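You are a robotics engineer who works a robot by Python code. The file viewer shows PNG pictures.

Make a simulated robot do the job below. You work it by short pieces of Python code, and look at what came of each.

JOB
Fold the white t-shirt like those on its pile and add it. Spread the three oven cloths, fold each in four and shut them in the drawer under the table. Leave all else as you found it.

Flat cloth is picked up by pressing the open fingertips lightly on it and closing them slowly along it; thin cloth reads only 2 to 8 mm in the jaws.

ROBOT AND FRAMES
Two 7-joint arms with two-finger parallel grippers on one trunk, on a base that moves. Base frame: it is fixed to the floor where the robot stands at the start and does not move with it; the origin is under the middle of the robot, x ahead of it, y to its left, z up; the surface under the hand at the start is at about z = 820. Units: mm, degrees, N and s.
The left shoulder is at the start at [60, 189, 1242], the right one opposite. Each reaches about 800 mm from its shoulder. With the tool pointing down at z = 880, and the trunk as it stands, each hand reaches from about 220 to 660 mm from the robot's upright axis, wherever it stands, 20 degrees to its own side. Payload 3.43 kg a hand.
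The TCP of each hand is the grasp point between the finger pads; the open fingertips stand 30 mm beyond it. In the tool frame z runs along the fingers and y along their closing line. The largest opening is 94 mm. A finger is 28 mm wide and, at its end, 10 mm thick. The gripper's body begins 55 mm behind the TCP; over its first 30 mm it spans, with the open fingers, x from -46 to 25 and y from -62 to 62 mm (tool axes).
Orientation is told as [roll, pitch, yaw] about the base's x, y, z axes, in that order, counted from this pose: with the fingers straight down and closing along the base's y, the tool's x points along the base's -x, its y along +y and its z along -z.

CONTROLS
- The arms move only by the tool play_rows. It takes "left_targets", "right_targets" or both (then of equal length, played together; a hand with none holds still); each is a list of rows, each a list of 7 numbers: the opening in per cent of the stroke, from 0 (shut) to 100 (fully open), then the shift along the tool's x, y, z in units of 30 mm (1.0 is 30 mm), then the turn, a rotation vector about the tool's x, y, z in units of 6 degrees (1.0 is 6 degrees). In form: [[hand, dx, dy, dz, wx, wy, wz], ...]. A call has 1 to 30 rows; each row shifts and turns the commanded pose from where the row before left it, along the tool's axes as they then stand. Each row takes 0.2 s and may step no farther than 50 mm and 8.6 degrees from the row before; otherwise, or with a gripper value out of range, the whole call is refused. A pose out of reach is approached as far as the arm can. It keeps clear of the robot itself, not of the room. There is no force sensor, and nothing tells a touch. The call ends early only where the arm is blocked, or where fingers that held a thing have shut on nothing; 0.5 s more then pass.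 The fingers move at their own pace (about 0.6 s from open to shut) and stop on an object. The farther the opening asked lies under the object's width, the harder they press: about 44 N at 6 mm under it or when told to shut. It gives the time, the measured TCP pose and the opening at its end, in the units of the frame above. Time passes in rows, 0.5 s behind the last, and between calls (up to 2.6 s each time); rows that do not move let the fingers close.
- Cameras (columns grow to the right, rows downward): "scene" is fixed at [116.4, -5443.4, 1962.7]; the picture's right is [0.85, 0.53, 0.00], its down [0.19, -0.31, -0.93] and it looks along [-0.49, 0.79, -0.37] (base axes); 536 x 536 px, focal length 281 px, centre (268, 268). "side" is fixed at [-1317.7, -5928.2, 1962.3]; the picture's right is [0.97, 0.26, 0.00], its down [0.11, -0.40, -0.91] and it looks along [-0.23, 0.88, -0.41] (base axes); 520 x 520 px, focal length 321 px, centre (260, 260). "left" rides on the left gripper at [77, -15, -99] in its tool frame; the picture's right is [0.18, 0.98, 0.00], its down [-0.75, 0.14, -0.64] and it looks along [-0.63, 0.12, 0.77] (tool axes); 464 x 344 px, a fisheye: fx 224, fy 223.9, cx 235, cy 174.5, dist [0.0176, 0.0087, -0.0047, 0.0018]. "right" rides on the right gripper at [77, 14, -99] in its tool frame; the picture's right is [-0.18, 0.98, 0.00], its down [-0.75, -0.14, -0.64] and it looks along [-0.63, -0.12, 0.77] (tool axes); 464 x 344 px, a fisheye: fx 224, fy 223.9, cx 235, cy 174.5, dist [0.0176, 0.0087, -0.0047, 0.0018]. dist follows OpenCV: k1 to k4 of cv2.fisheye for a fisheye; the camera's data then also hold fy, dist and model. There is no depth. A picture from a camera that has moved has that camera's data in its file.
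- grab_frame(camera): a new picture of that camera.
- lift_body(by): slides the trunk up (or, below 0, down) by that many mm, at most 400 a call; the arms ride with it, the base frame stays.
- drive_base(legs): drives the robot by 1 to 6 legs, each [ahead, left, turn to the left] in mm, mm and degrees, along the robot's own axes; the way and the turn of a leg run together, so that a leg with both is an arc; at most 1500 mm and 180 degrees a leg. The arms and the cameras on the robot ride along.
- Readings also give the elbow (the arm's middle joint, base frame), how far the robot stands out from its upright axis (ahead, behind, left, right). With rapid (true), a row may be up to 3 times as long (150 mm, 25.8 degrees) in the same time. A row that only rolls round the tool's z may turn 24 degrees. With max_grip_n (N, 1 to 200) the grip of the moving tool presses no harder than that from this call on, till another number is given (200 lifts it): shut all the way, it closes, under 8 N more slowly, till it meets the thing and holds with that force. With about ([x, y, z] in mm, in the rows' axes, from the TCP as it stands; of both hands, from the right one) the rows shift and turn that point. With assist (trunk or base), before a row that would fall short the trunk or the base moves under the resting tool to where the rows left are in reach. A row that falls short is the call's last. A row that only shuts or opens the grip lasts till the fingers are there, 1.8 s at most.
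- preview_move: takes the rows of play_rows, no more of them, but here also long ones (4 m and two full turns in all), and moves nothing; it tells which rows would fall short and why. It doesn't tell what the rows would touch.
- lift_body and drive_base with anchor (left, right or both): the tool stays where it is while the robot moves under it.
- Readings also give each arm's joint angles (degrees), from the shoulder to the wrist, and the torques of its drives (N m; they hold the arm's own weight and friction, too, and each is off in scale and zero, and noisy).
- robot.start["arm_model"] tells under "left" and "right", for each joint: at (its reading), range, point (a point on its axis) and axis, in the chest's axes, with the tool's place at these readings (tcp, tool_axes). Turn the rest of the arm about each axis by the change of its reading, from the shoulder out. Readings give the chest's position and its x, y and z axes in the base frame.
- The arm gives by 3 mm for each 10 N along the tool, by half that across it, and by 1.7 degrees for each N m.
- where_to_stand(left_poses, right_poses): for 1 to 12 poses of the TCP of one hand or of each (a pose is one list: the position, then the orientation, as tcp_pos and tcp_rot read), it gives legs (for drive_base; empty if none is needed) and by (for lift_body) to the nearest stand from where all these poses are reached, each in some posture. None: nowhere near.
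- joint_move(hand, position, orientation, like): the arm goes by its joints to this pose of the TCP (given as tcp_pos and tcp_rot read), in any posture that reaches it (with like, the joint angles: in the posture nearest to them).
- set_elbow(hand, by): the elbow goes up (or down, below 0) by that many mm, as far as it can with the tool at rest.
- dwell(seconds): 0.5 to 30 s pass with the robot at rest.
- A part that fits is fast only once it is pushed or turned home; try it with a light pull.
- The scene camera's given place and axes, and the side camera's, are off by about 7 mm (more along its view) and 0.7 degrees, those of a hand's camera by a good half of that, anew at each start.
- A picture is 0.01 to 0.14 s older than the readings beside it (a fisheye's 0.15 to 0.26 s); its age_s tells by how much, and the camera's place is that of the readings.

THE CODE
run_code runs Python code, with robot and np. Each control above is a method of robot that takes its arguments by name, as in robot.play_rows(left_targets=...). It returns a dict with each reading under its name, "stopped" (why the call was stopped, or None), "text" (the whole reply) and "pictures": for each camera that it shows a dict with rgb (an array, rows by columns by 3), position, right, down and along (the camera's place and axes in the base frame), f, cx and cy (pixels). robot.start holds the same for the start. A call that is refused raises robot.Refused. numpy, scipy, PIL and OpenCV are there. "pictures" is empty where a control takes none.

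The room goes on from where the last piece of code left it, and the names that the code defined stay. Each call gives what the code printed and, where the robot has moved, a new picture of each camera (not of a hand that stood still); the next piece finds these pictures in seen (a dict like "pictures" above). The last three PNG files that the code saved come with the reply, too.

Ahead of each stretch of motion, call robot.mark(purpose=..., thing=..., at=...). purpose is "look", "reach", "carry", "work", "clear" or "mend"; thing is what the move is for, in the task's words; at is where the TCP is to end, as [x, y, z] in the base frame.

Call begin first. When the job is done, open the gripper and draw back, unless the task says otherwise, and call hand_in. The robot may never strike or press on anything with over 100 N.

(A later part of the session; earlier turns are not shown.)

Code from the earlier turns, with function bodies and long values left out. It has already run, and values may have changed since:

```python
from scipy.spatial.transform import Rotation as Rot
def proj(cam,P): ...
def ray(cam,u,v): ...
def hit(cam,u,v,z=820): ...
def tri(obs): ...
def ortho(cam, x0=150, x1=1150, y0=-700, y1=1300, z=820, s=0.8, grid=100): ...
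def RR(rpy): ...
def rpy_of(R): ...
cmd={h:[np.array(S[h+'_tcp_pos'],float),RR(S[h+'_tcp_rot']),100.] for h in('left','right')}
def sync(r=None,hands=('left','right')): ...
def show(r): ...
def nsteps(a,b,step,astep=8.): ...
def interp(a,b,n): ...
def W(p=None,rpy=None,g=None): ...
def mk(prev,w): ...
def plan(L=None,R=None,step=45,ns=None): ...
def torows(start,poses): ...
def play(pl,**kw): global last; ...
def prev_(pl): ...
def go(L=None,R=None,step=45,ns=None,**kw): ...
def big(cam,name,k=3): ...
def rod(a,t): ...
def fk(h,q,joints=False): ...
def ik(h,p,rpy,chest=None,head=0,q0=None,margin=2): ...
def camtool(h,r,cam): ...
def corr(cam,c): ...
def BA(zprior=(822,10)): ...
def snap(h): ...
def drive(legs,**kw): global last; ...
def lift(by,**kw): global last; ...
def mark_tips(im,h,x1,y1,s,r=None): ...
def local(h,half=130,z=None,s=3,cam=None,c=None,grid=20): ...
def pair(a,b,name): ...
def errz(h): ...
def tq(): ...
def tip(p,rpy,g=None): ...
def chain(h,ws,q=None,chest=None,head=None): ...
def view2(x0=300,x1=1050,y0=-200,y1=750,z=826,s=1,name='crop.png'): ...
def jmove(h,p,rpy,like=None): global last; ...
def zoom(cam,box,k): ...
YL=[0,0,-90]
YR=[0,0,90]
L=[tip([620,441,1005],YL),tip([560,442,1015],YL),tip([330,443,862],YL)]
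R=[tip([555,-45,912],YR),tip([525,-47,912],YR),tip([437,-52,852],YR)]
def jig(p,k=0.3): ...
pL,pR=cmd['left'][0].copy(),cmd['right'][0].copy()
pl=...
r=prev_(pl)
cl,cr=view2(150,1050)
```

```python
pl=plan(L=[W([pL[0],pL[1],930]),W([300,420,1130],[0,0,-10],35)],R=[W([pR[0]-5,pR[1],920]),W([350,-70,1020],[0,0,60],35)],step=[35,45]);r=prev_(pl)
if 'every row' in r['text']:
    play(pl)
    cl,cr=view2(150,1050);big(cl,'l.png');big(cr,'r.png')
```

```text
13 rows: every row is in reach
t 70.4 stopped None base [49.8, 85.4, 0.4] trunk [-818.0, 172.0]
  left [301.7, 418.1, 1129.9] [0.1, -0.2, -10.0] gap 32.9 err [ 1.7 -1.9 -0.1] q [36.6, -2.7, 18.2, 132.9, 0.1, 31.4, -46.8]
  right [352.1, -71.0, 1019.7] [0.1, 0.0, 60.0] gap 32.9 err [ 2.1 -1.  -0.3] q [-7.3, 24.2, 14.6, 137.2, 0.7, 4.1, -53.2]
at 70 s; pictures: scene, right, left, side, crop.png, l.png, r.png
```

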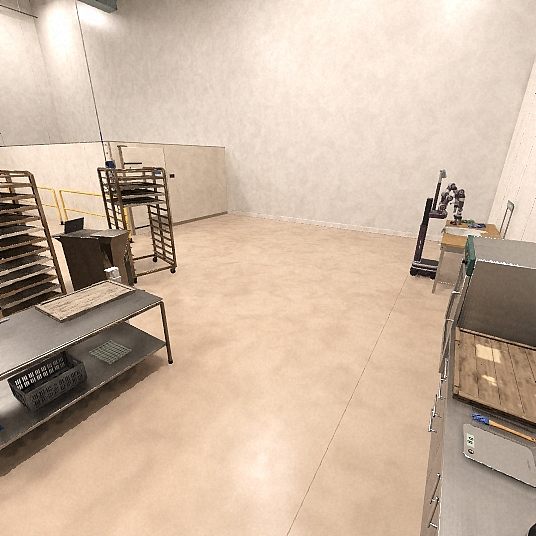

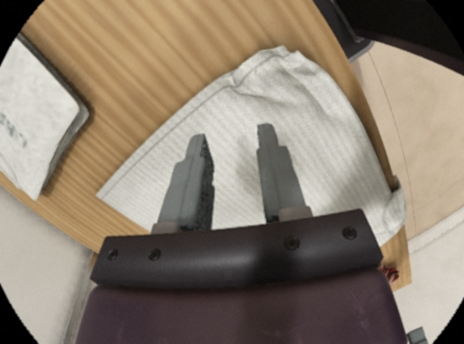

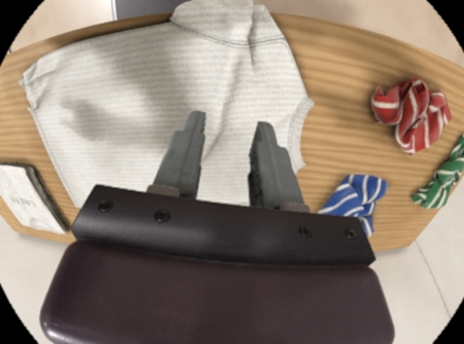

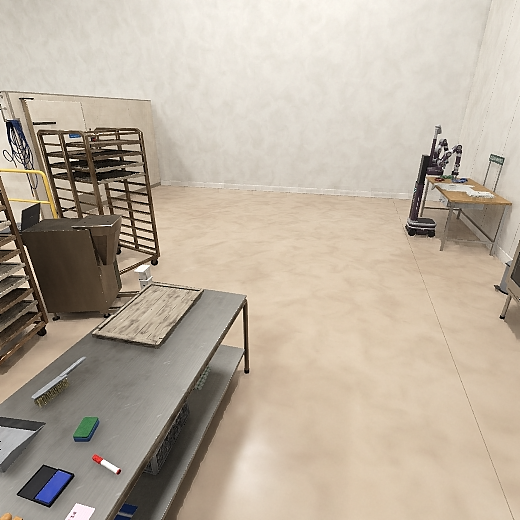

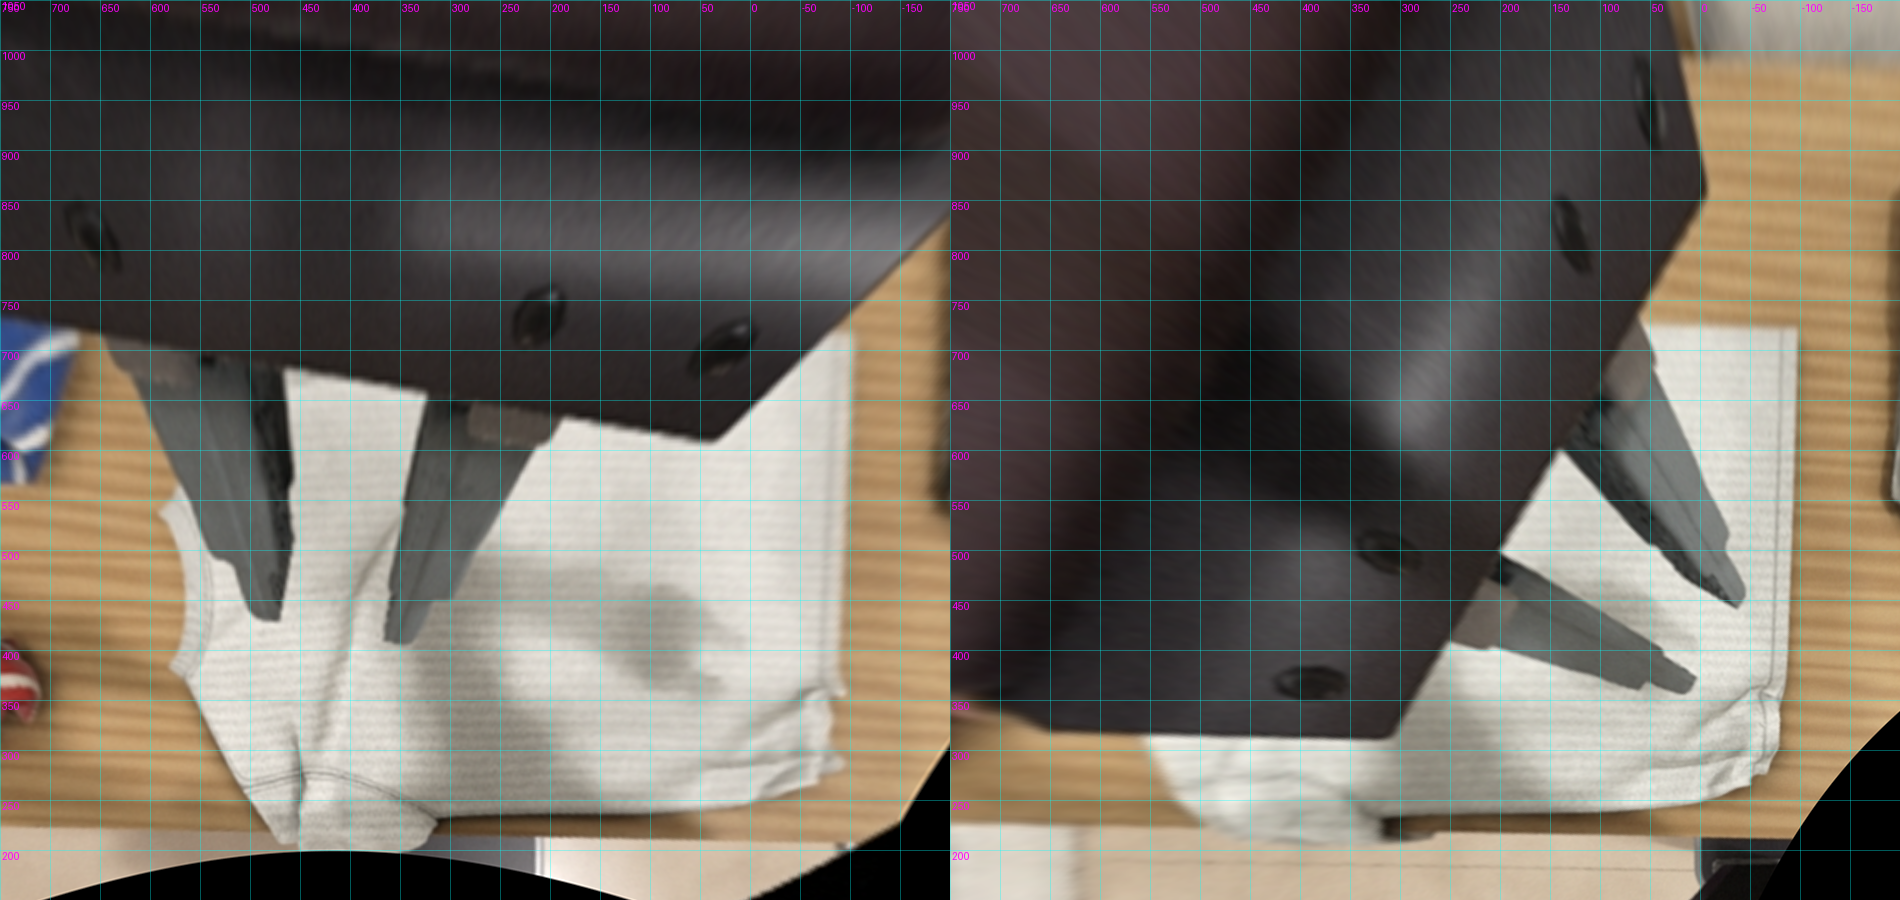

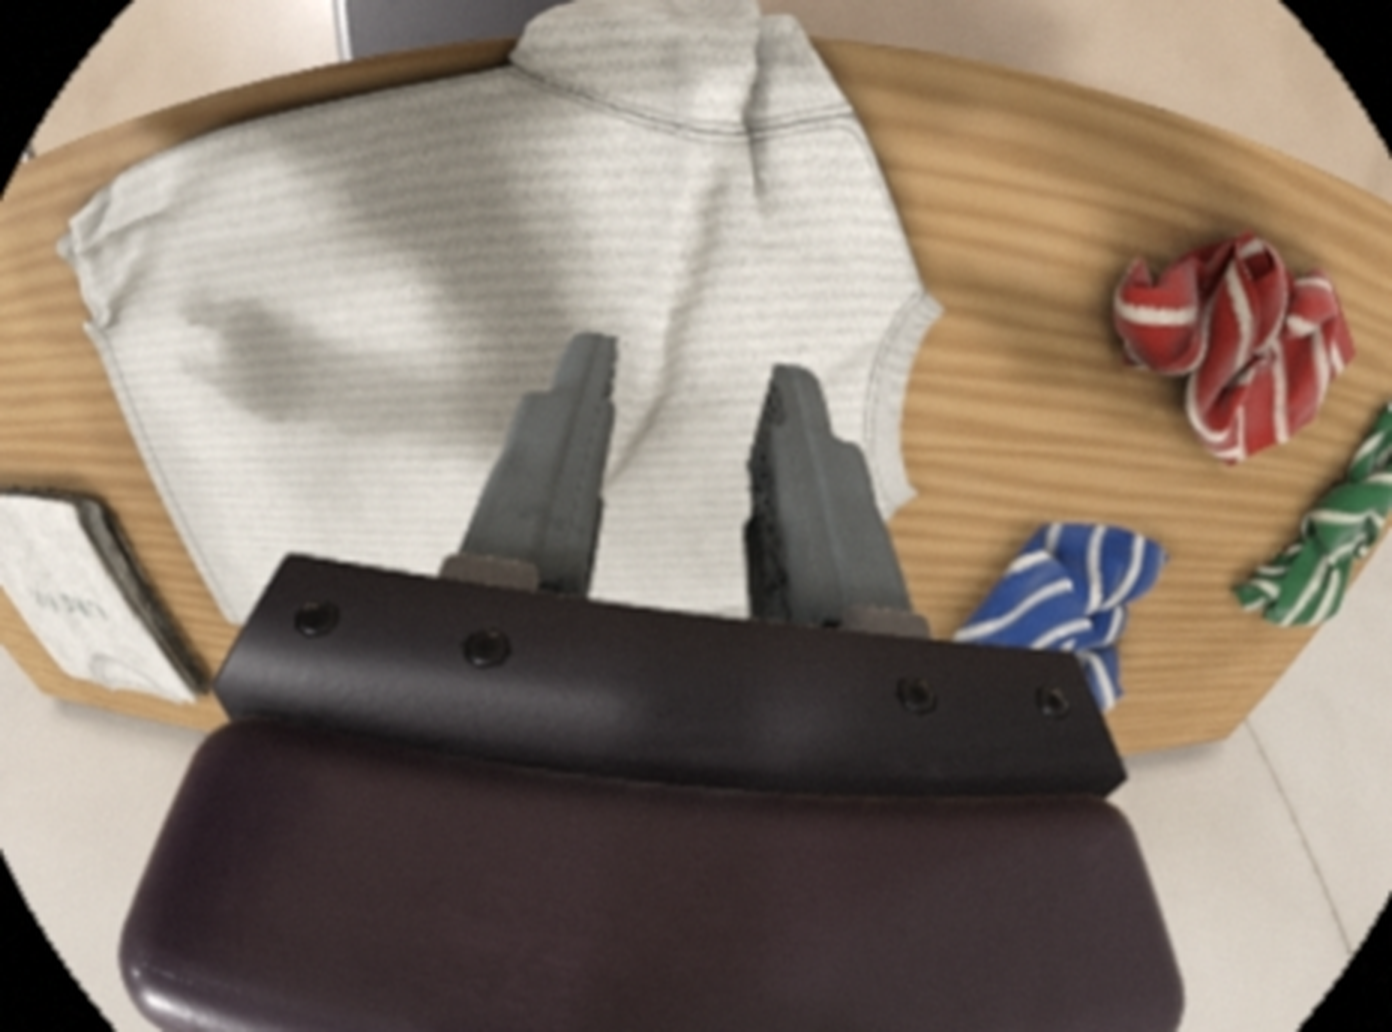

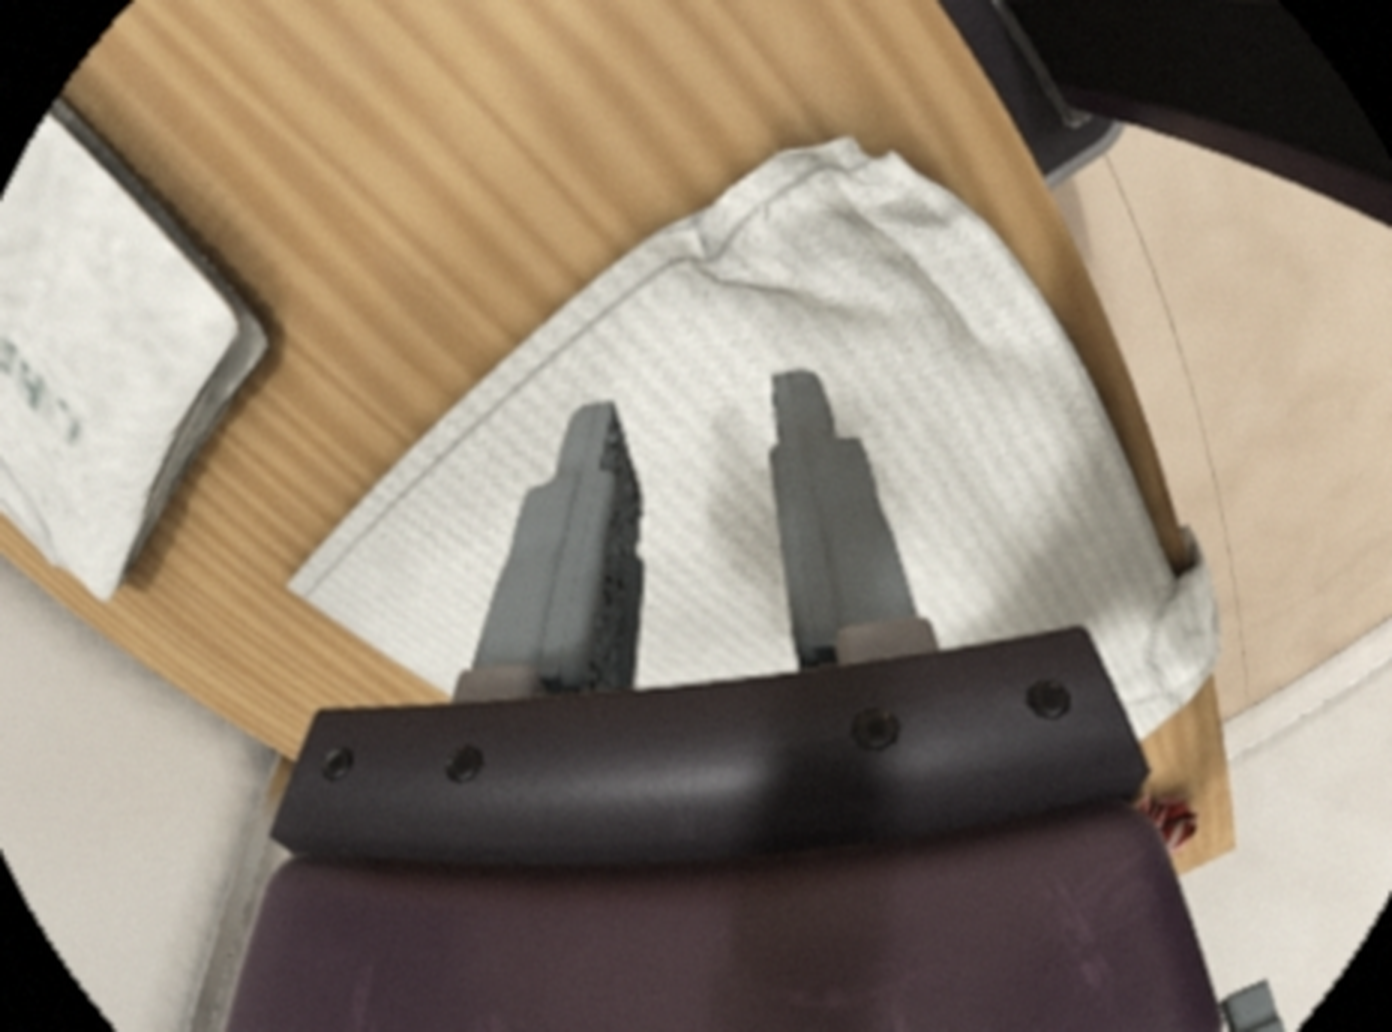

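```python
robot.mark(purpose='mend',thing='white t-shirt, wrinkle in the back',at=[405,550,853])
def touch(hs,zmin=846,thr=1.3,dz=2.0):
    # step down until each hand shows some give
    base={h:hs[h] for h in hs}
    for i in range(8):
        a={}
        for h in hs:
            if errz(h)-base[h]<thr and cmd[h][0][2]-dz>=zmin: a['L' if h=='left' else 'R']=[W(cmd[h][0]-[0,0,dz])]
        if not a: break
        go(**a)
pl=plan(L=[W([380,505,885],[0,0,-60],35),W([380,505,852.5])],R=[W([440,-35,885],[0,0,90],35),W([440,-35,852.5])],step=[45,15]);r=prev_(pl)
if 'every row' in r['text']:
    play(pl)
    go(L=[W([398,547,852.5],[0,0,-65])],step=10)
    pl=plan(L=[W([400,548,900]),W([470,430,1120],[0,0,-10],32)],R=[W([440,-35,900]),W([520,-70,1000],[0,0,90],32)]);r=prev_(pl)
    if 'every row' in r['text']: play(pl)
    cl,cr=view2(150,1050);big(cl,'l.png')
```

```text
10 rows: every row is in reach
t 73.1 stopped None base [49.8, 85.4, 0.4] trunk [-818.0, 172.0]
  left [381.5, 504.0, 854.8] [0.2, 0.1, -59.8] gap 32.8 err [ 1.5 -1.   2.3] q [39.8, 53.5, 29.7, 90.0, -1.1, 6.6, -98.7]
  right [441.1, -35.3, 855.5] [0.1, 0.0, 90.2] gap 32.8 err [ 1.1 -0.3  3. ] q [-11.4, 63.2, 9.7, 107.0, 0.8, 0.2, -79.4]
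t 74.5 stopped None base [49.8, 85.4, 0.4] trunk [-818.0, 172.0]
  left [398.7, 544.1, 855.1] [-0.2, 0.1, -65.0] gap 32.7 err [ 0.7 -2.9  2.6] q [42.7, 58.0, 25.2, 82.5, -0.5, 14.4, -107.4]
  right [441.1, -35.3, 855.5] [0.0, 0.0, 90.2] gap 32.8 err [ 1.1 -0.3  3. ] q [-11.5, 63.1, 9.7, 107.0, 0.9, 0.2, -79.5]
8 rows: every row is in reach
Traceback (most recent call last):
  File "code26", line 17, in <module>
    if 'every row' in r['text']: play(pl)
                                 ~~~~^^^^
  File "code3", line 49, in play
    r=robot.play_rows(**a,**kw);last=r
Refused: row 3 steps farther than a row can; nothing moved
at 75 s; pictures: scene, right, left, side
```

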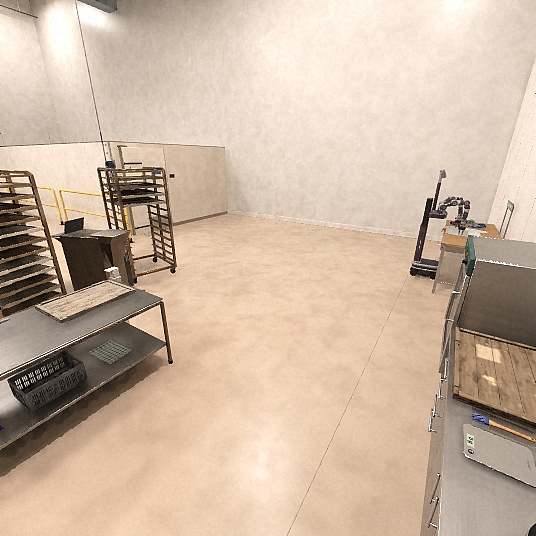

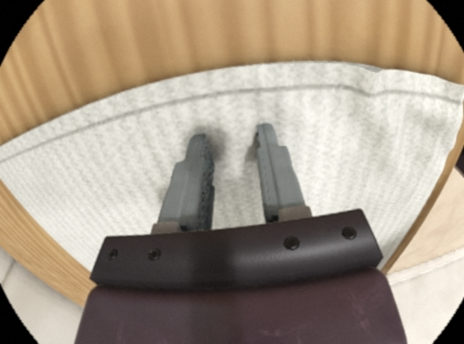

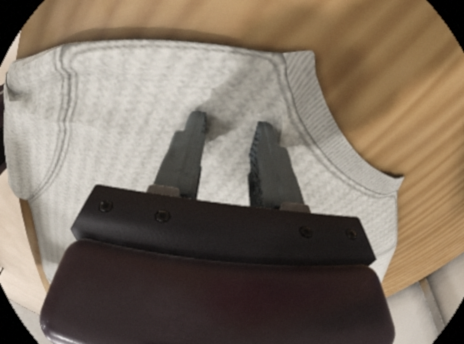

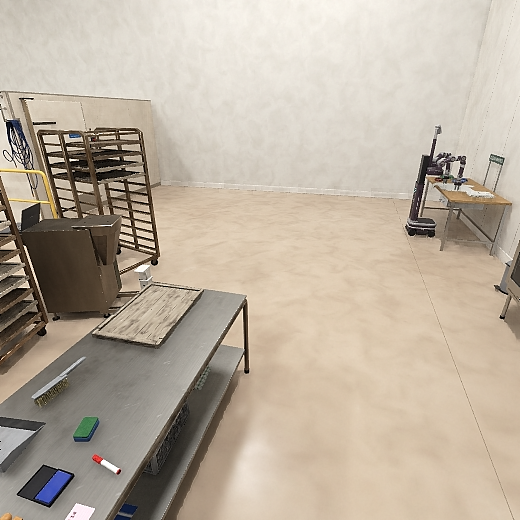

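```python
def nsteps(a,b,step,astep=8.3):
    d=np.linalg.norm(b[0]-a[0]);rv=Rot.from_matrix(a[1].T@b[1]).as_rotvec(degrees=True);an=np.linalg.norm(rv)
    if np.hypot(rv[0],rv[1])<1e-6 and d<1e-6: astep=22
    return max(1,int(np.ceil(max(d/step,an/astep)-1e-6)))
def run(L=None,R=None,step=45,ns=None,**kw):
    pl=plan(L,R,step,ns);r=prev_(pl)
    if 'every row' not in r['text']: raise RuntimeError('not in reach')
    r=play(pl,**kw)
    if r['stopped']: raise RuntimeError('stopped')
    return r
robot.mark(purpose='reach',thing='white t-shirt, far sleeve and hem corner',at=[850,430,900])
run(L=[W([400,548,900]),W([430,400,1130],[0,0,-10],32)],R=[W([440,-35,900]),W([490,-110,1000],[0,0,90],32)])
cl,cr=view2(150,1050);big(cl,'l.png')
```

```text
9 rows: every row is in reach
t 78.0 stopped None base [49.8, 85.4, 0.4] trunk [-818.0, 172.0]
  left [431.8, 397.8, 1130.1] [-0.1, 0.1, -10.2] gap 29.9 err [ 1.8 -2.2  0.1] q [20.9, 12.7, 17.2, 110.0, 0.0, 40.1, -31.2]
  right [491.3, -110.4, 998.7] [0.0, 0.1, 90.2] gap 29.9 err [ 1.3 -0.4 -1.3] q [1.1, 44.0, 2.7, 111.8, -0.2, 21.5, -91.0]
at 78 s; pictures: scene, right, left, side, crop.png, l.png
```

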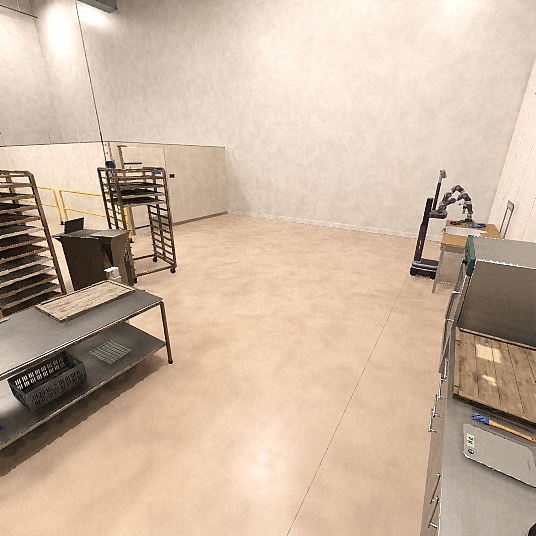

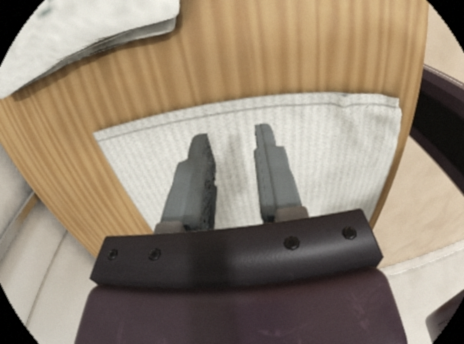

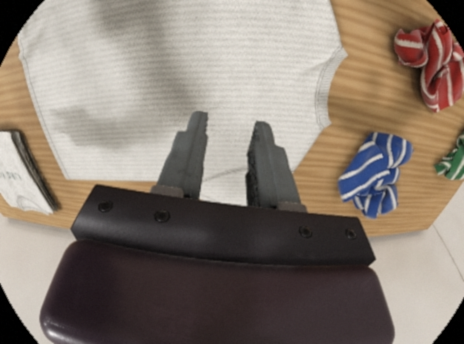

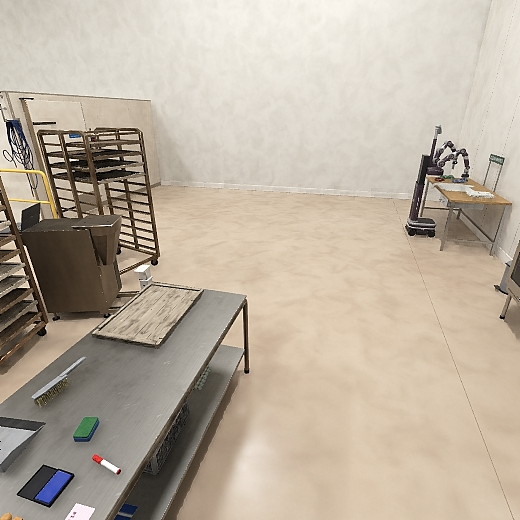

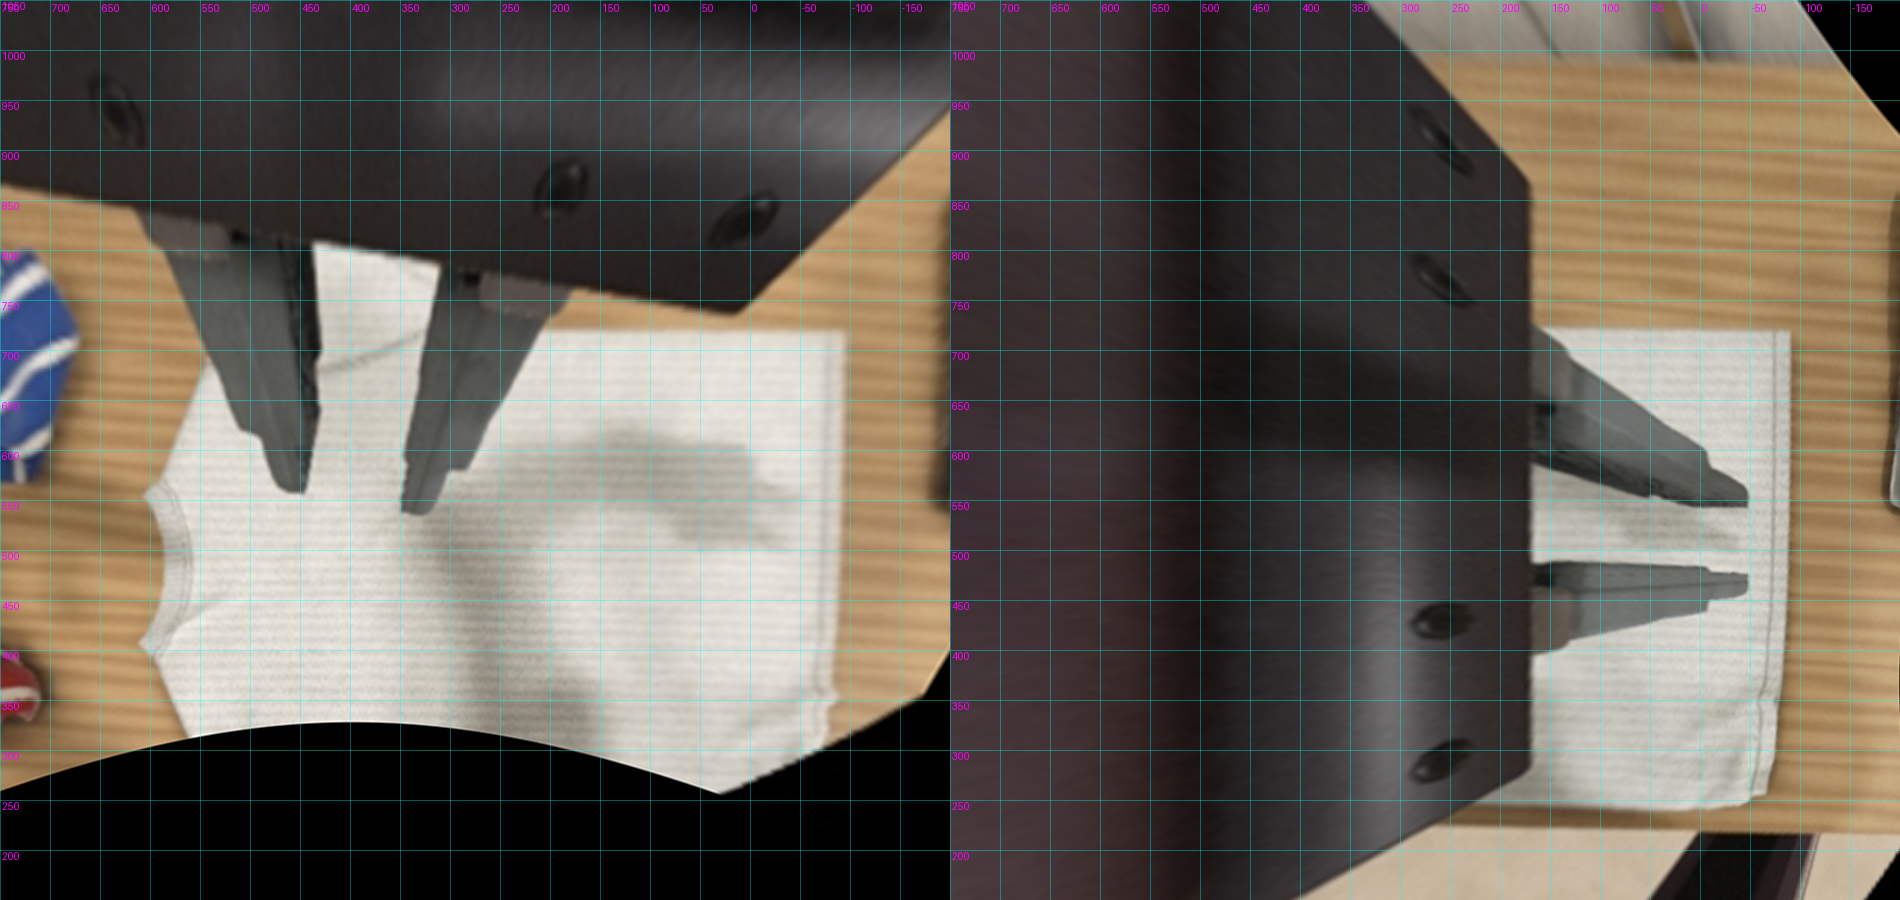

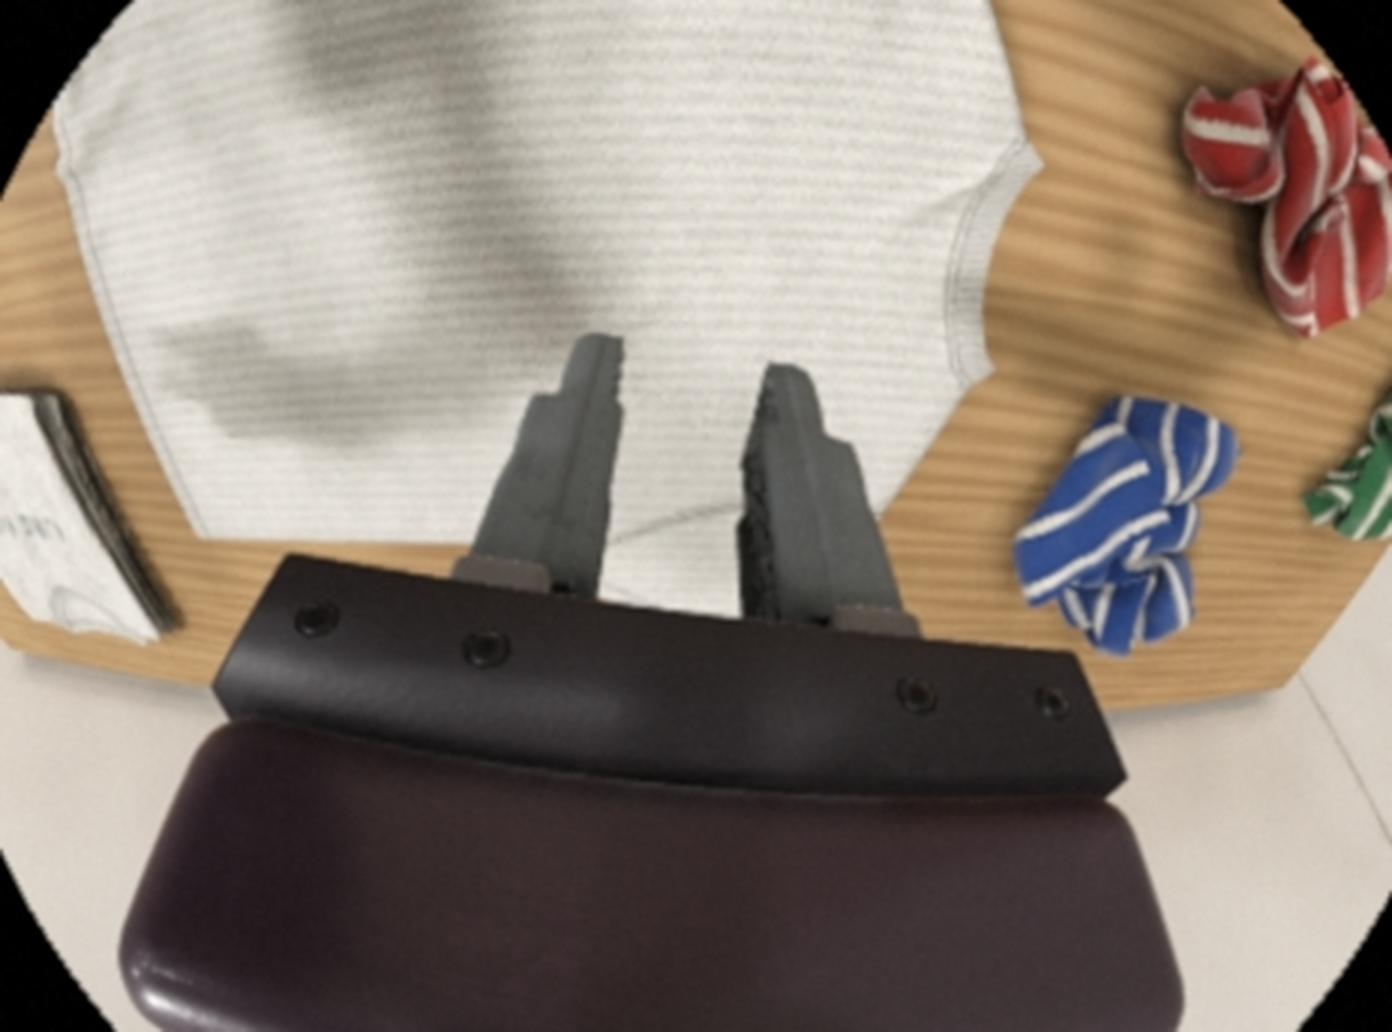

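```python
drive([[215,85,0]])
run(L=[W([828,425,915],[0,0,-75],32)],R=[W([698,-70,915],[0,0,90],32)])
pair(local('left',100,824,4),local('right',100,824,4),'crop.png')
```

```text
t 80.3 stopped None base [259.7, 173.7, 0.1] trunk [-818.0, 172.0]
  left [644.0, 487.2, 1130.1] [-0.1, 0.1, -10.0] gap 29.9 err [0. 0. 0.] q [20.9, 12.7, 17.2, 110.0, 0.1, 40.1, -31.3]
  right [705.1, -21.0, 998.9] [0.0, 0.1, 90.4] gap 29.9 err [0. 0. 0.] q [1.1, 43.8, 2.7, 112.0, -0.2, 21.4, -90.9]
8 rows: every row is in reach
t 83.0 stopped None base [259.6, 173.7, 0.1] trunk [-818.0, 172.0]
  left [829.5, 425.5, 914.8] [-0.1, 0.2, -75.0] gap 29.9 err [ 1.5  0.5 -0.2] q [6.8, 66.9, 12.0, 60.6, -0.2, 40.5, -81.9]
  right [700.2, -69.5, 914.9] [0.1, 0.1, 89.9] gap 29.9 err [ 2.2  0.5 -0.1] q [8.4, 55.4, 7.0, 105.3, -0.3, 12.2, -97.7]
at 83 s; pictures: scene, right, left, side, crop.png
```

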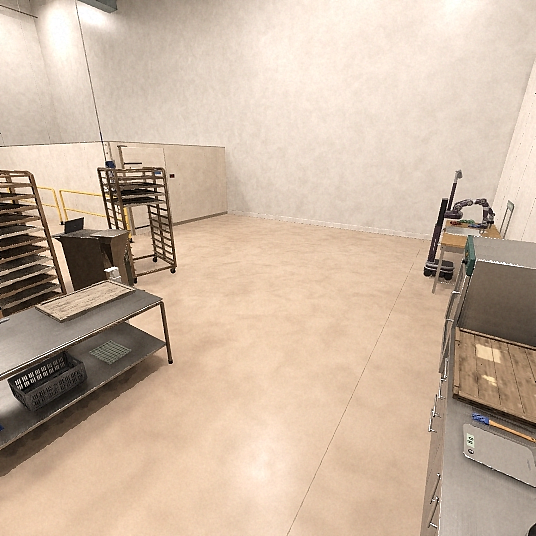

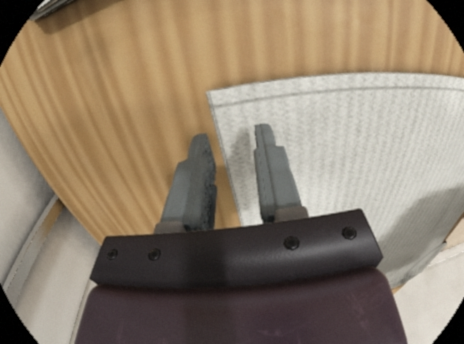

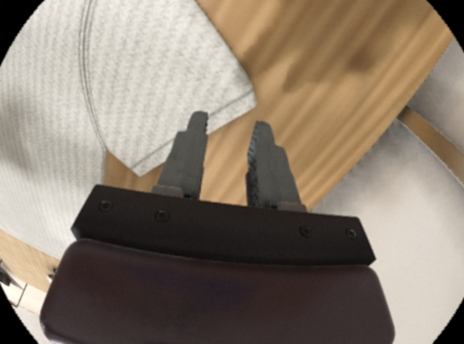

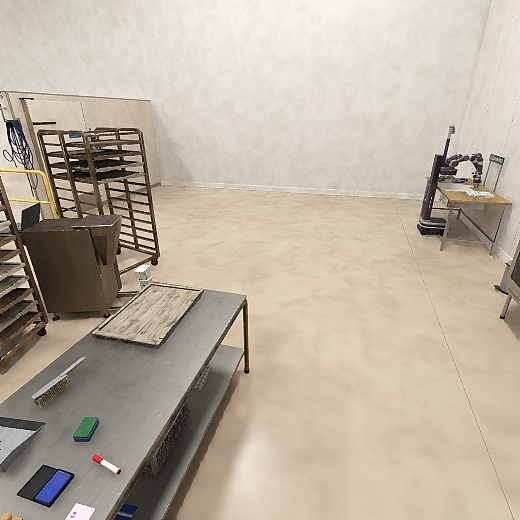

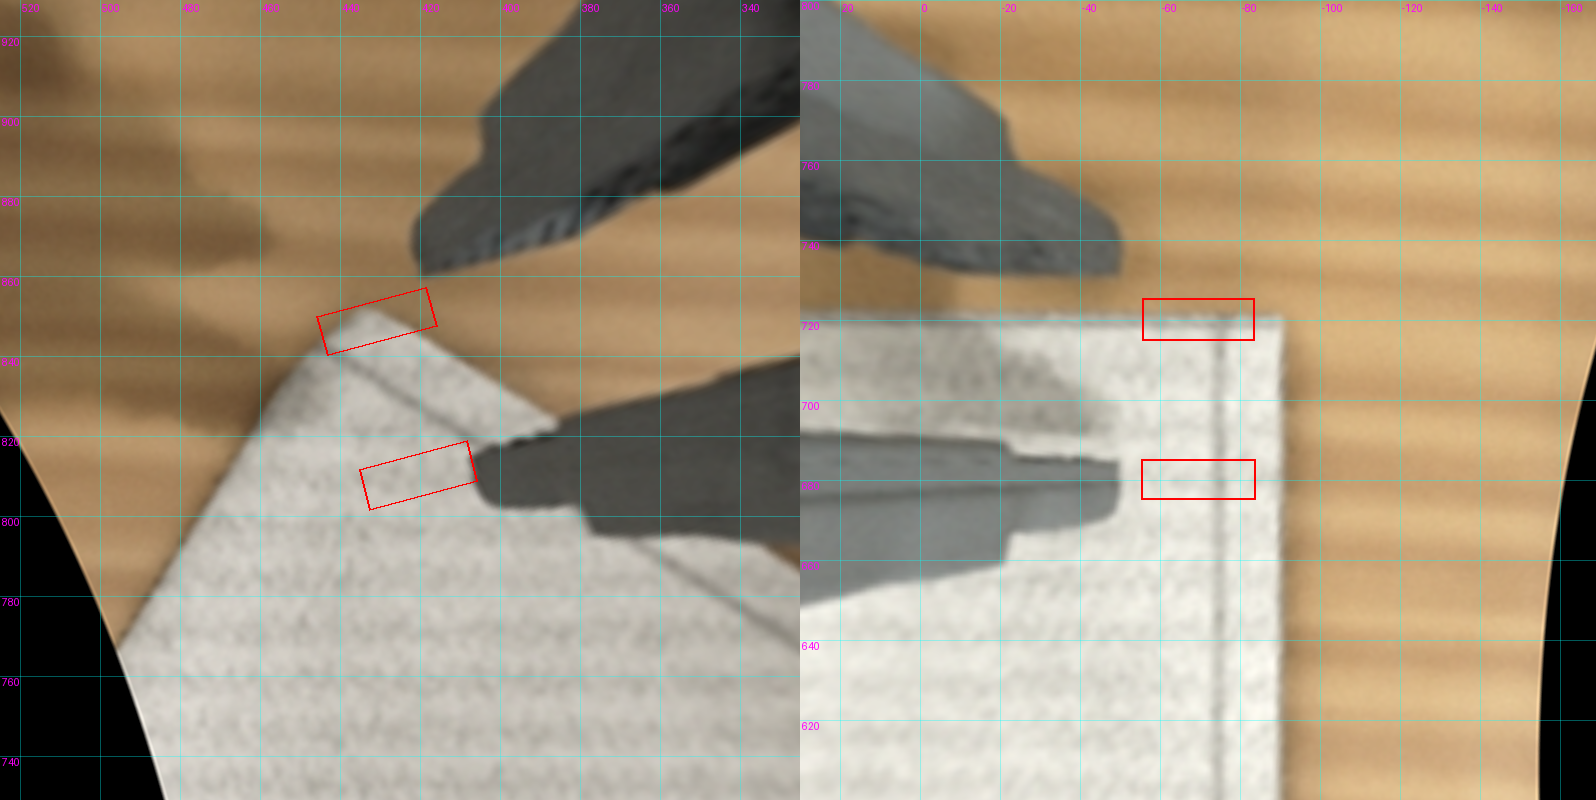

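```python
def down(ws,z=853.,thr=1.2,zmin=845,step=20):
    # ws: hand -> (xy, rpy, gap%) ; go down and feel for the surface by the arm's give
    K={'left':'L','right':'R'};e0={h:errz(h) for h in ws};zz=z if isinstance(z,dict) else {h:z for h in ws}
    go(**{K[h]:[W([*ws[h][0],zz[h]+14],ws[h][1],ws[h][2]),W([*ws[h][0],zz[h]])] for h in ws},step=[step,8])
    for i in range(6):
        a={K[h]:[W(cmd[h][0]-[0,0,2.5])] for h in ws if errz(h)-e0[h]<thr and cmd[h][0][2]-2.5>=zmin}
        if not a: break
        go(**a)
def shut(shifts,n=6):
    K={'left':'L','right':'R'}
    return go(**{K[h]:[W(cmd[h][0]+np.r_[shifts[h],-0.3][:3],g=0)] for h in shifts},ns=[n])
def close2(box=(110,20,360,200),k=3,name='l.png'):
    cl,cr=snap('left'),snap('right');pair(zoom(cl,box,k),zoom(cr,box,k),name);return cl,cr
down({'left':([821,429],[0,0,-90],32),'right':([694,-73],[0,0,90],32)})
shut({'left':[-12,0],'right':[-12,0]})
robot.mark(purpose='work',thing='white t-shirt, fold far side',at=[420,430,870])
go(L=[W([775,429,892])],R=[W([665,-73,874])],step=18)
close2()
```

```text
t 84.4 stopped None base [259.6, 173.7, 0.1] trunk [-818.0, 172.0]
  left [822.1, 430.0, 855.8] [0.2, 0.0, -90.1] gap 29.8 err [1.1 1.  2.8] q [7.4, 75.6, 12.3, 55.0, 0.1, 36.8, -98.0]
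  right [696.3, -72.8, 855.7] [0.0, 0.1, 89.9] gap 29.8 err [2.3 0.2 2.7] q [9.0, 64.7, 9.1, 98.4, -0.8, 7.7, -97.7]
t 85.9 stopped None base [259.7, 173.7, 0.1] trunk [-818.0, 172.0]
  left [811.5, 430.5, 856.0] [0.4, -0.2, -90.3] gap 3.7 err [2.5 1.5 3.3] q [7.7, 72.7, 14.5, 58.6, 0.5, 33.8, -98.7]
  right [686.2, -73.2, 855.8] [-0.3, 0.2, 90.0] gap 3.4 err [ 4.2 -0.2  3.1] q [9.2, 63.5, 10.2, 100.7, -1.7, 5.2, -97.2]
t 87.1 stopped None base [259.6, 173.7, 0.1] trunk [-818.0, 172.0]
  left [776.2, 429.7, 891.6] [0.1, -0.2, -90.2] gap 3.4 err [ 1.2  0.7 -0.4] q [8.3, 59.7, 20.1, 71.9, 0.5, 28.1, -99.2]
  right [666.8, -72.8, 873.8] [0.0, 0.1, 90.0] gap 3.0 err [ 1.8  0.2 -0.2] q [9.7, 58.8, 11.7, 106.3, -2.1, 3.1, -97.2]
at 88 s; pictures: scene, right, left, side, l.png
```

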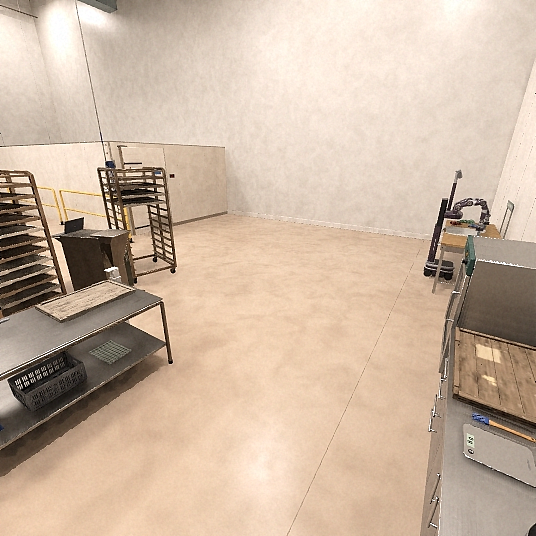

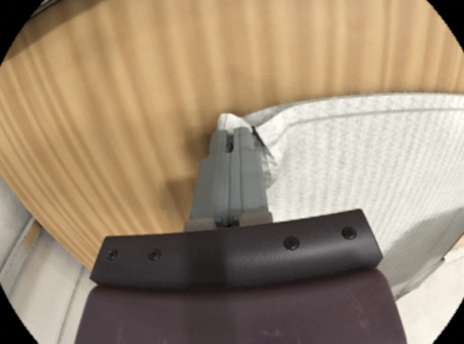

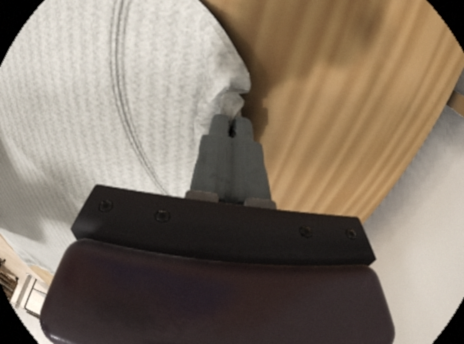

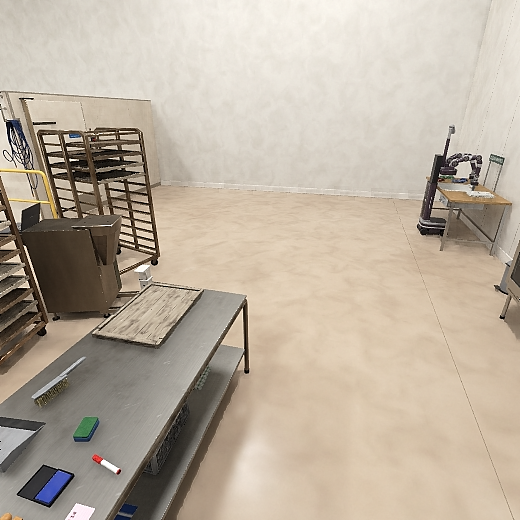

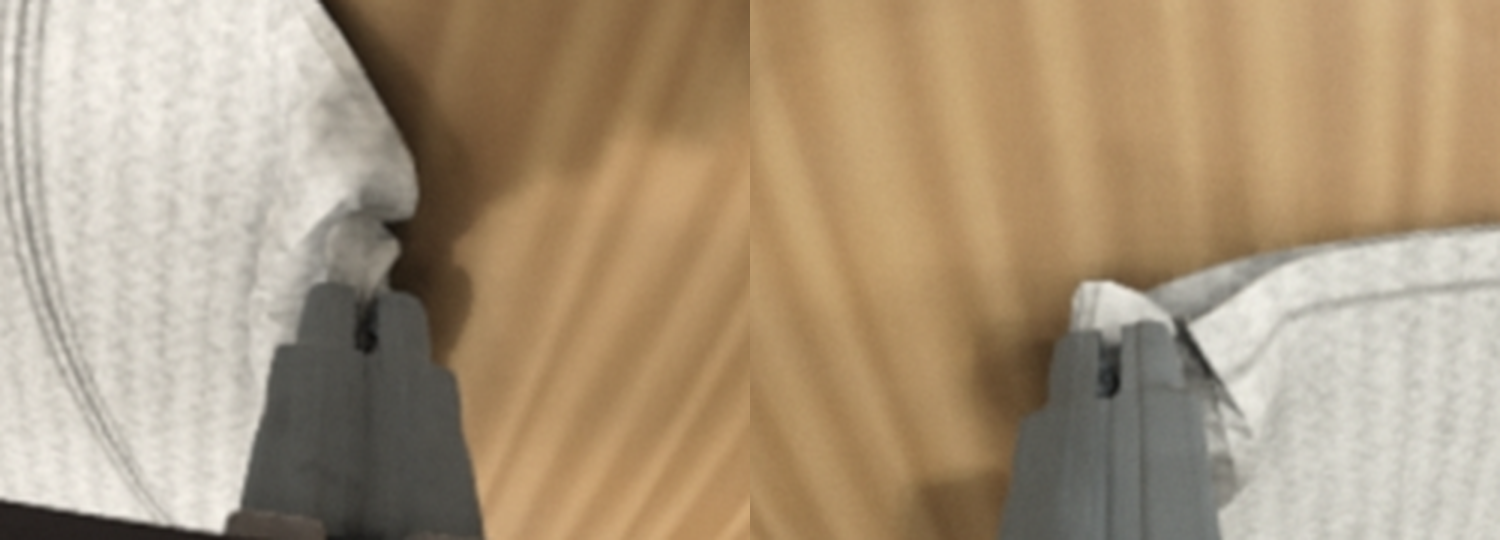

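```python
run(L=[tip([730,429,920],YL),tip([662,429,985],YL)],R=[tip([662,-73,862],YR),tip([656,-73,875],YR)],step=28)
drive([[-85,0,0]])
close2(box=(0,0,464,260),k=2,name='r.png')
run(L=[tip([500,430,905],YL),tip([440,431,848],YL)],R=[tip([563,-73,860],YR),tip([556,-73,843],YR)],step=25)
cl,cr=view2(150,1050);close2(box=(0,0,464,260),k=2)
```

```text
7 rows: every row is in reach
t 89.8 stopped None base [259.6, 173.7, 0.1] trunk [-818.0, 172.0]
  left [662.7, 429.6, 1014.3] [0.1, 0.1, -90.1] gap 3.3 err [ 0.7  0.6 -0.7] q [10.9, 24.9, 27.8, 105.5, -0.1, 21.6, -101.2]
  right [657.8, -72.5, 904.6] [0.1, 0.1, 90.0] gap 2.9 err [ 1.8  0.5 -0.4] q [9.9, 52.9, 11.8, 111.3, -1.9, 4.0, -97.6]
t 91.7 stopped None base [177.4, 172.9, 0.1] trunk [-818.0, 172.0]
  left [579.5, 429.4, 1013.8] [-0.1, 0.1, -90.1] gap 3.3 err [0. 0. 0.] q [10.9, 25.0, 27.7, 105.3, -0.1, 21.9, -101.2]
  right [574.4, -73.1, 904.9] [0.1, 0.1, 90.0] gap 2.9 err [0. 0. 0.] q [9.9, 52.9, 11.8, 111.3, -2.0, 4.1, -97.6]
9 rows: every row is in reach
t 95.5 stopped None base [177.6, 172.9, 0.1] trunk [-818.0, 172.0]
  left [439.3, 431.2, 878.2] [0.0, 0.1, -90.1] gap 3.3 err [-0.7  0.2  0.2] q [18.8, 38.6, 46.4, 112.3, 0.2, -17.5, -109.4]
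  right [554.6, -73.3, 873.3] [0.0, 0.1, 89.9] gap 2.9 err [-1.4 -0.3  0.3] q [10.6, 56.0, 17.3, 108.7, 2.2, -2.1, -102.3]
at 95 s; pictures: scene, right, left, side, r.png, crop.png, l.png
```

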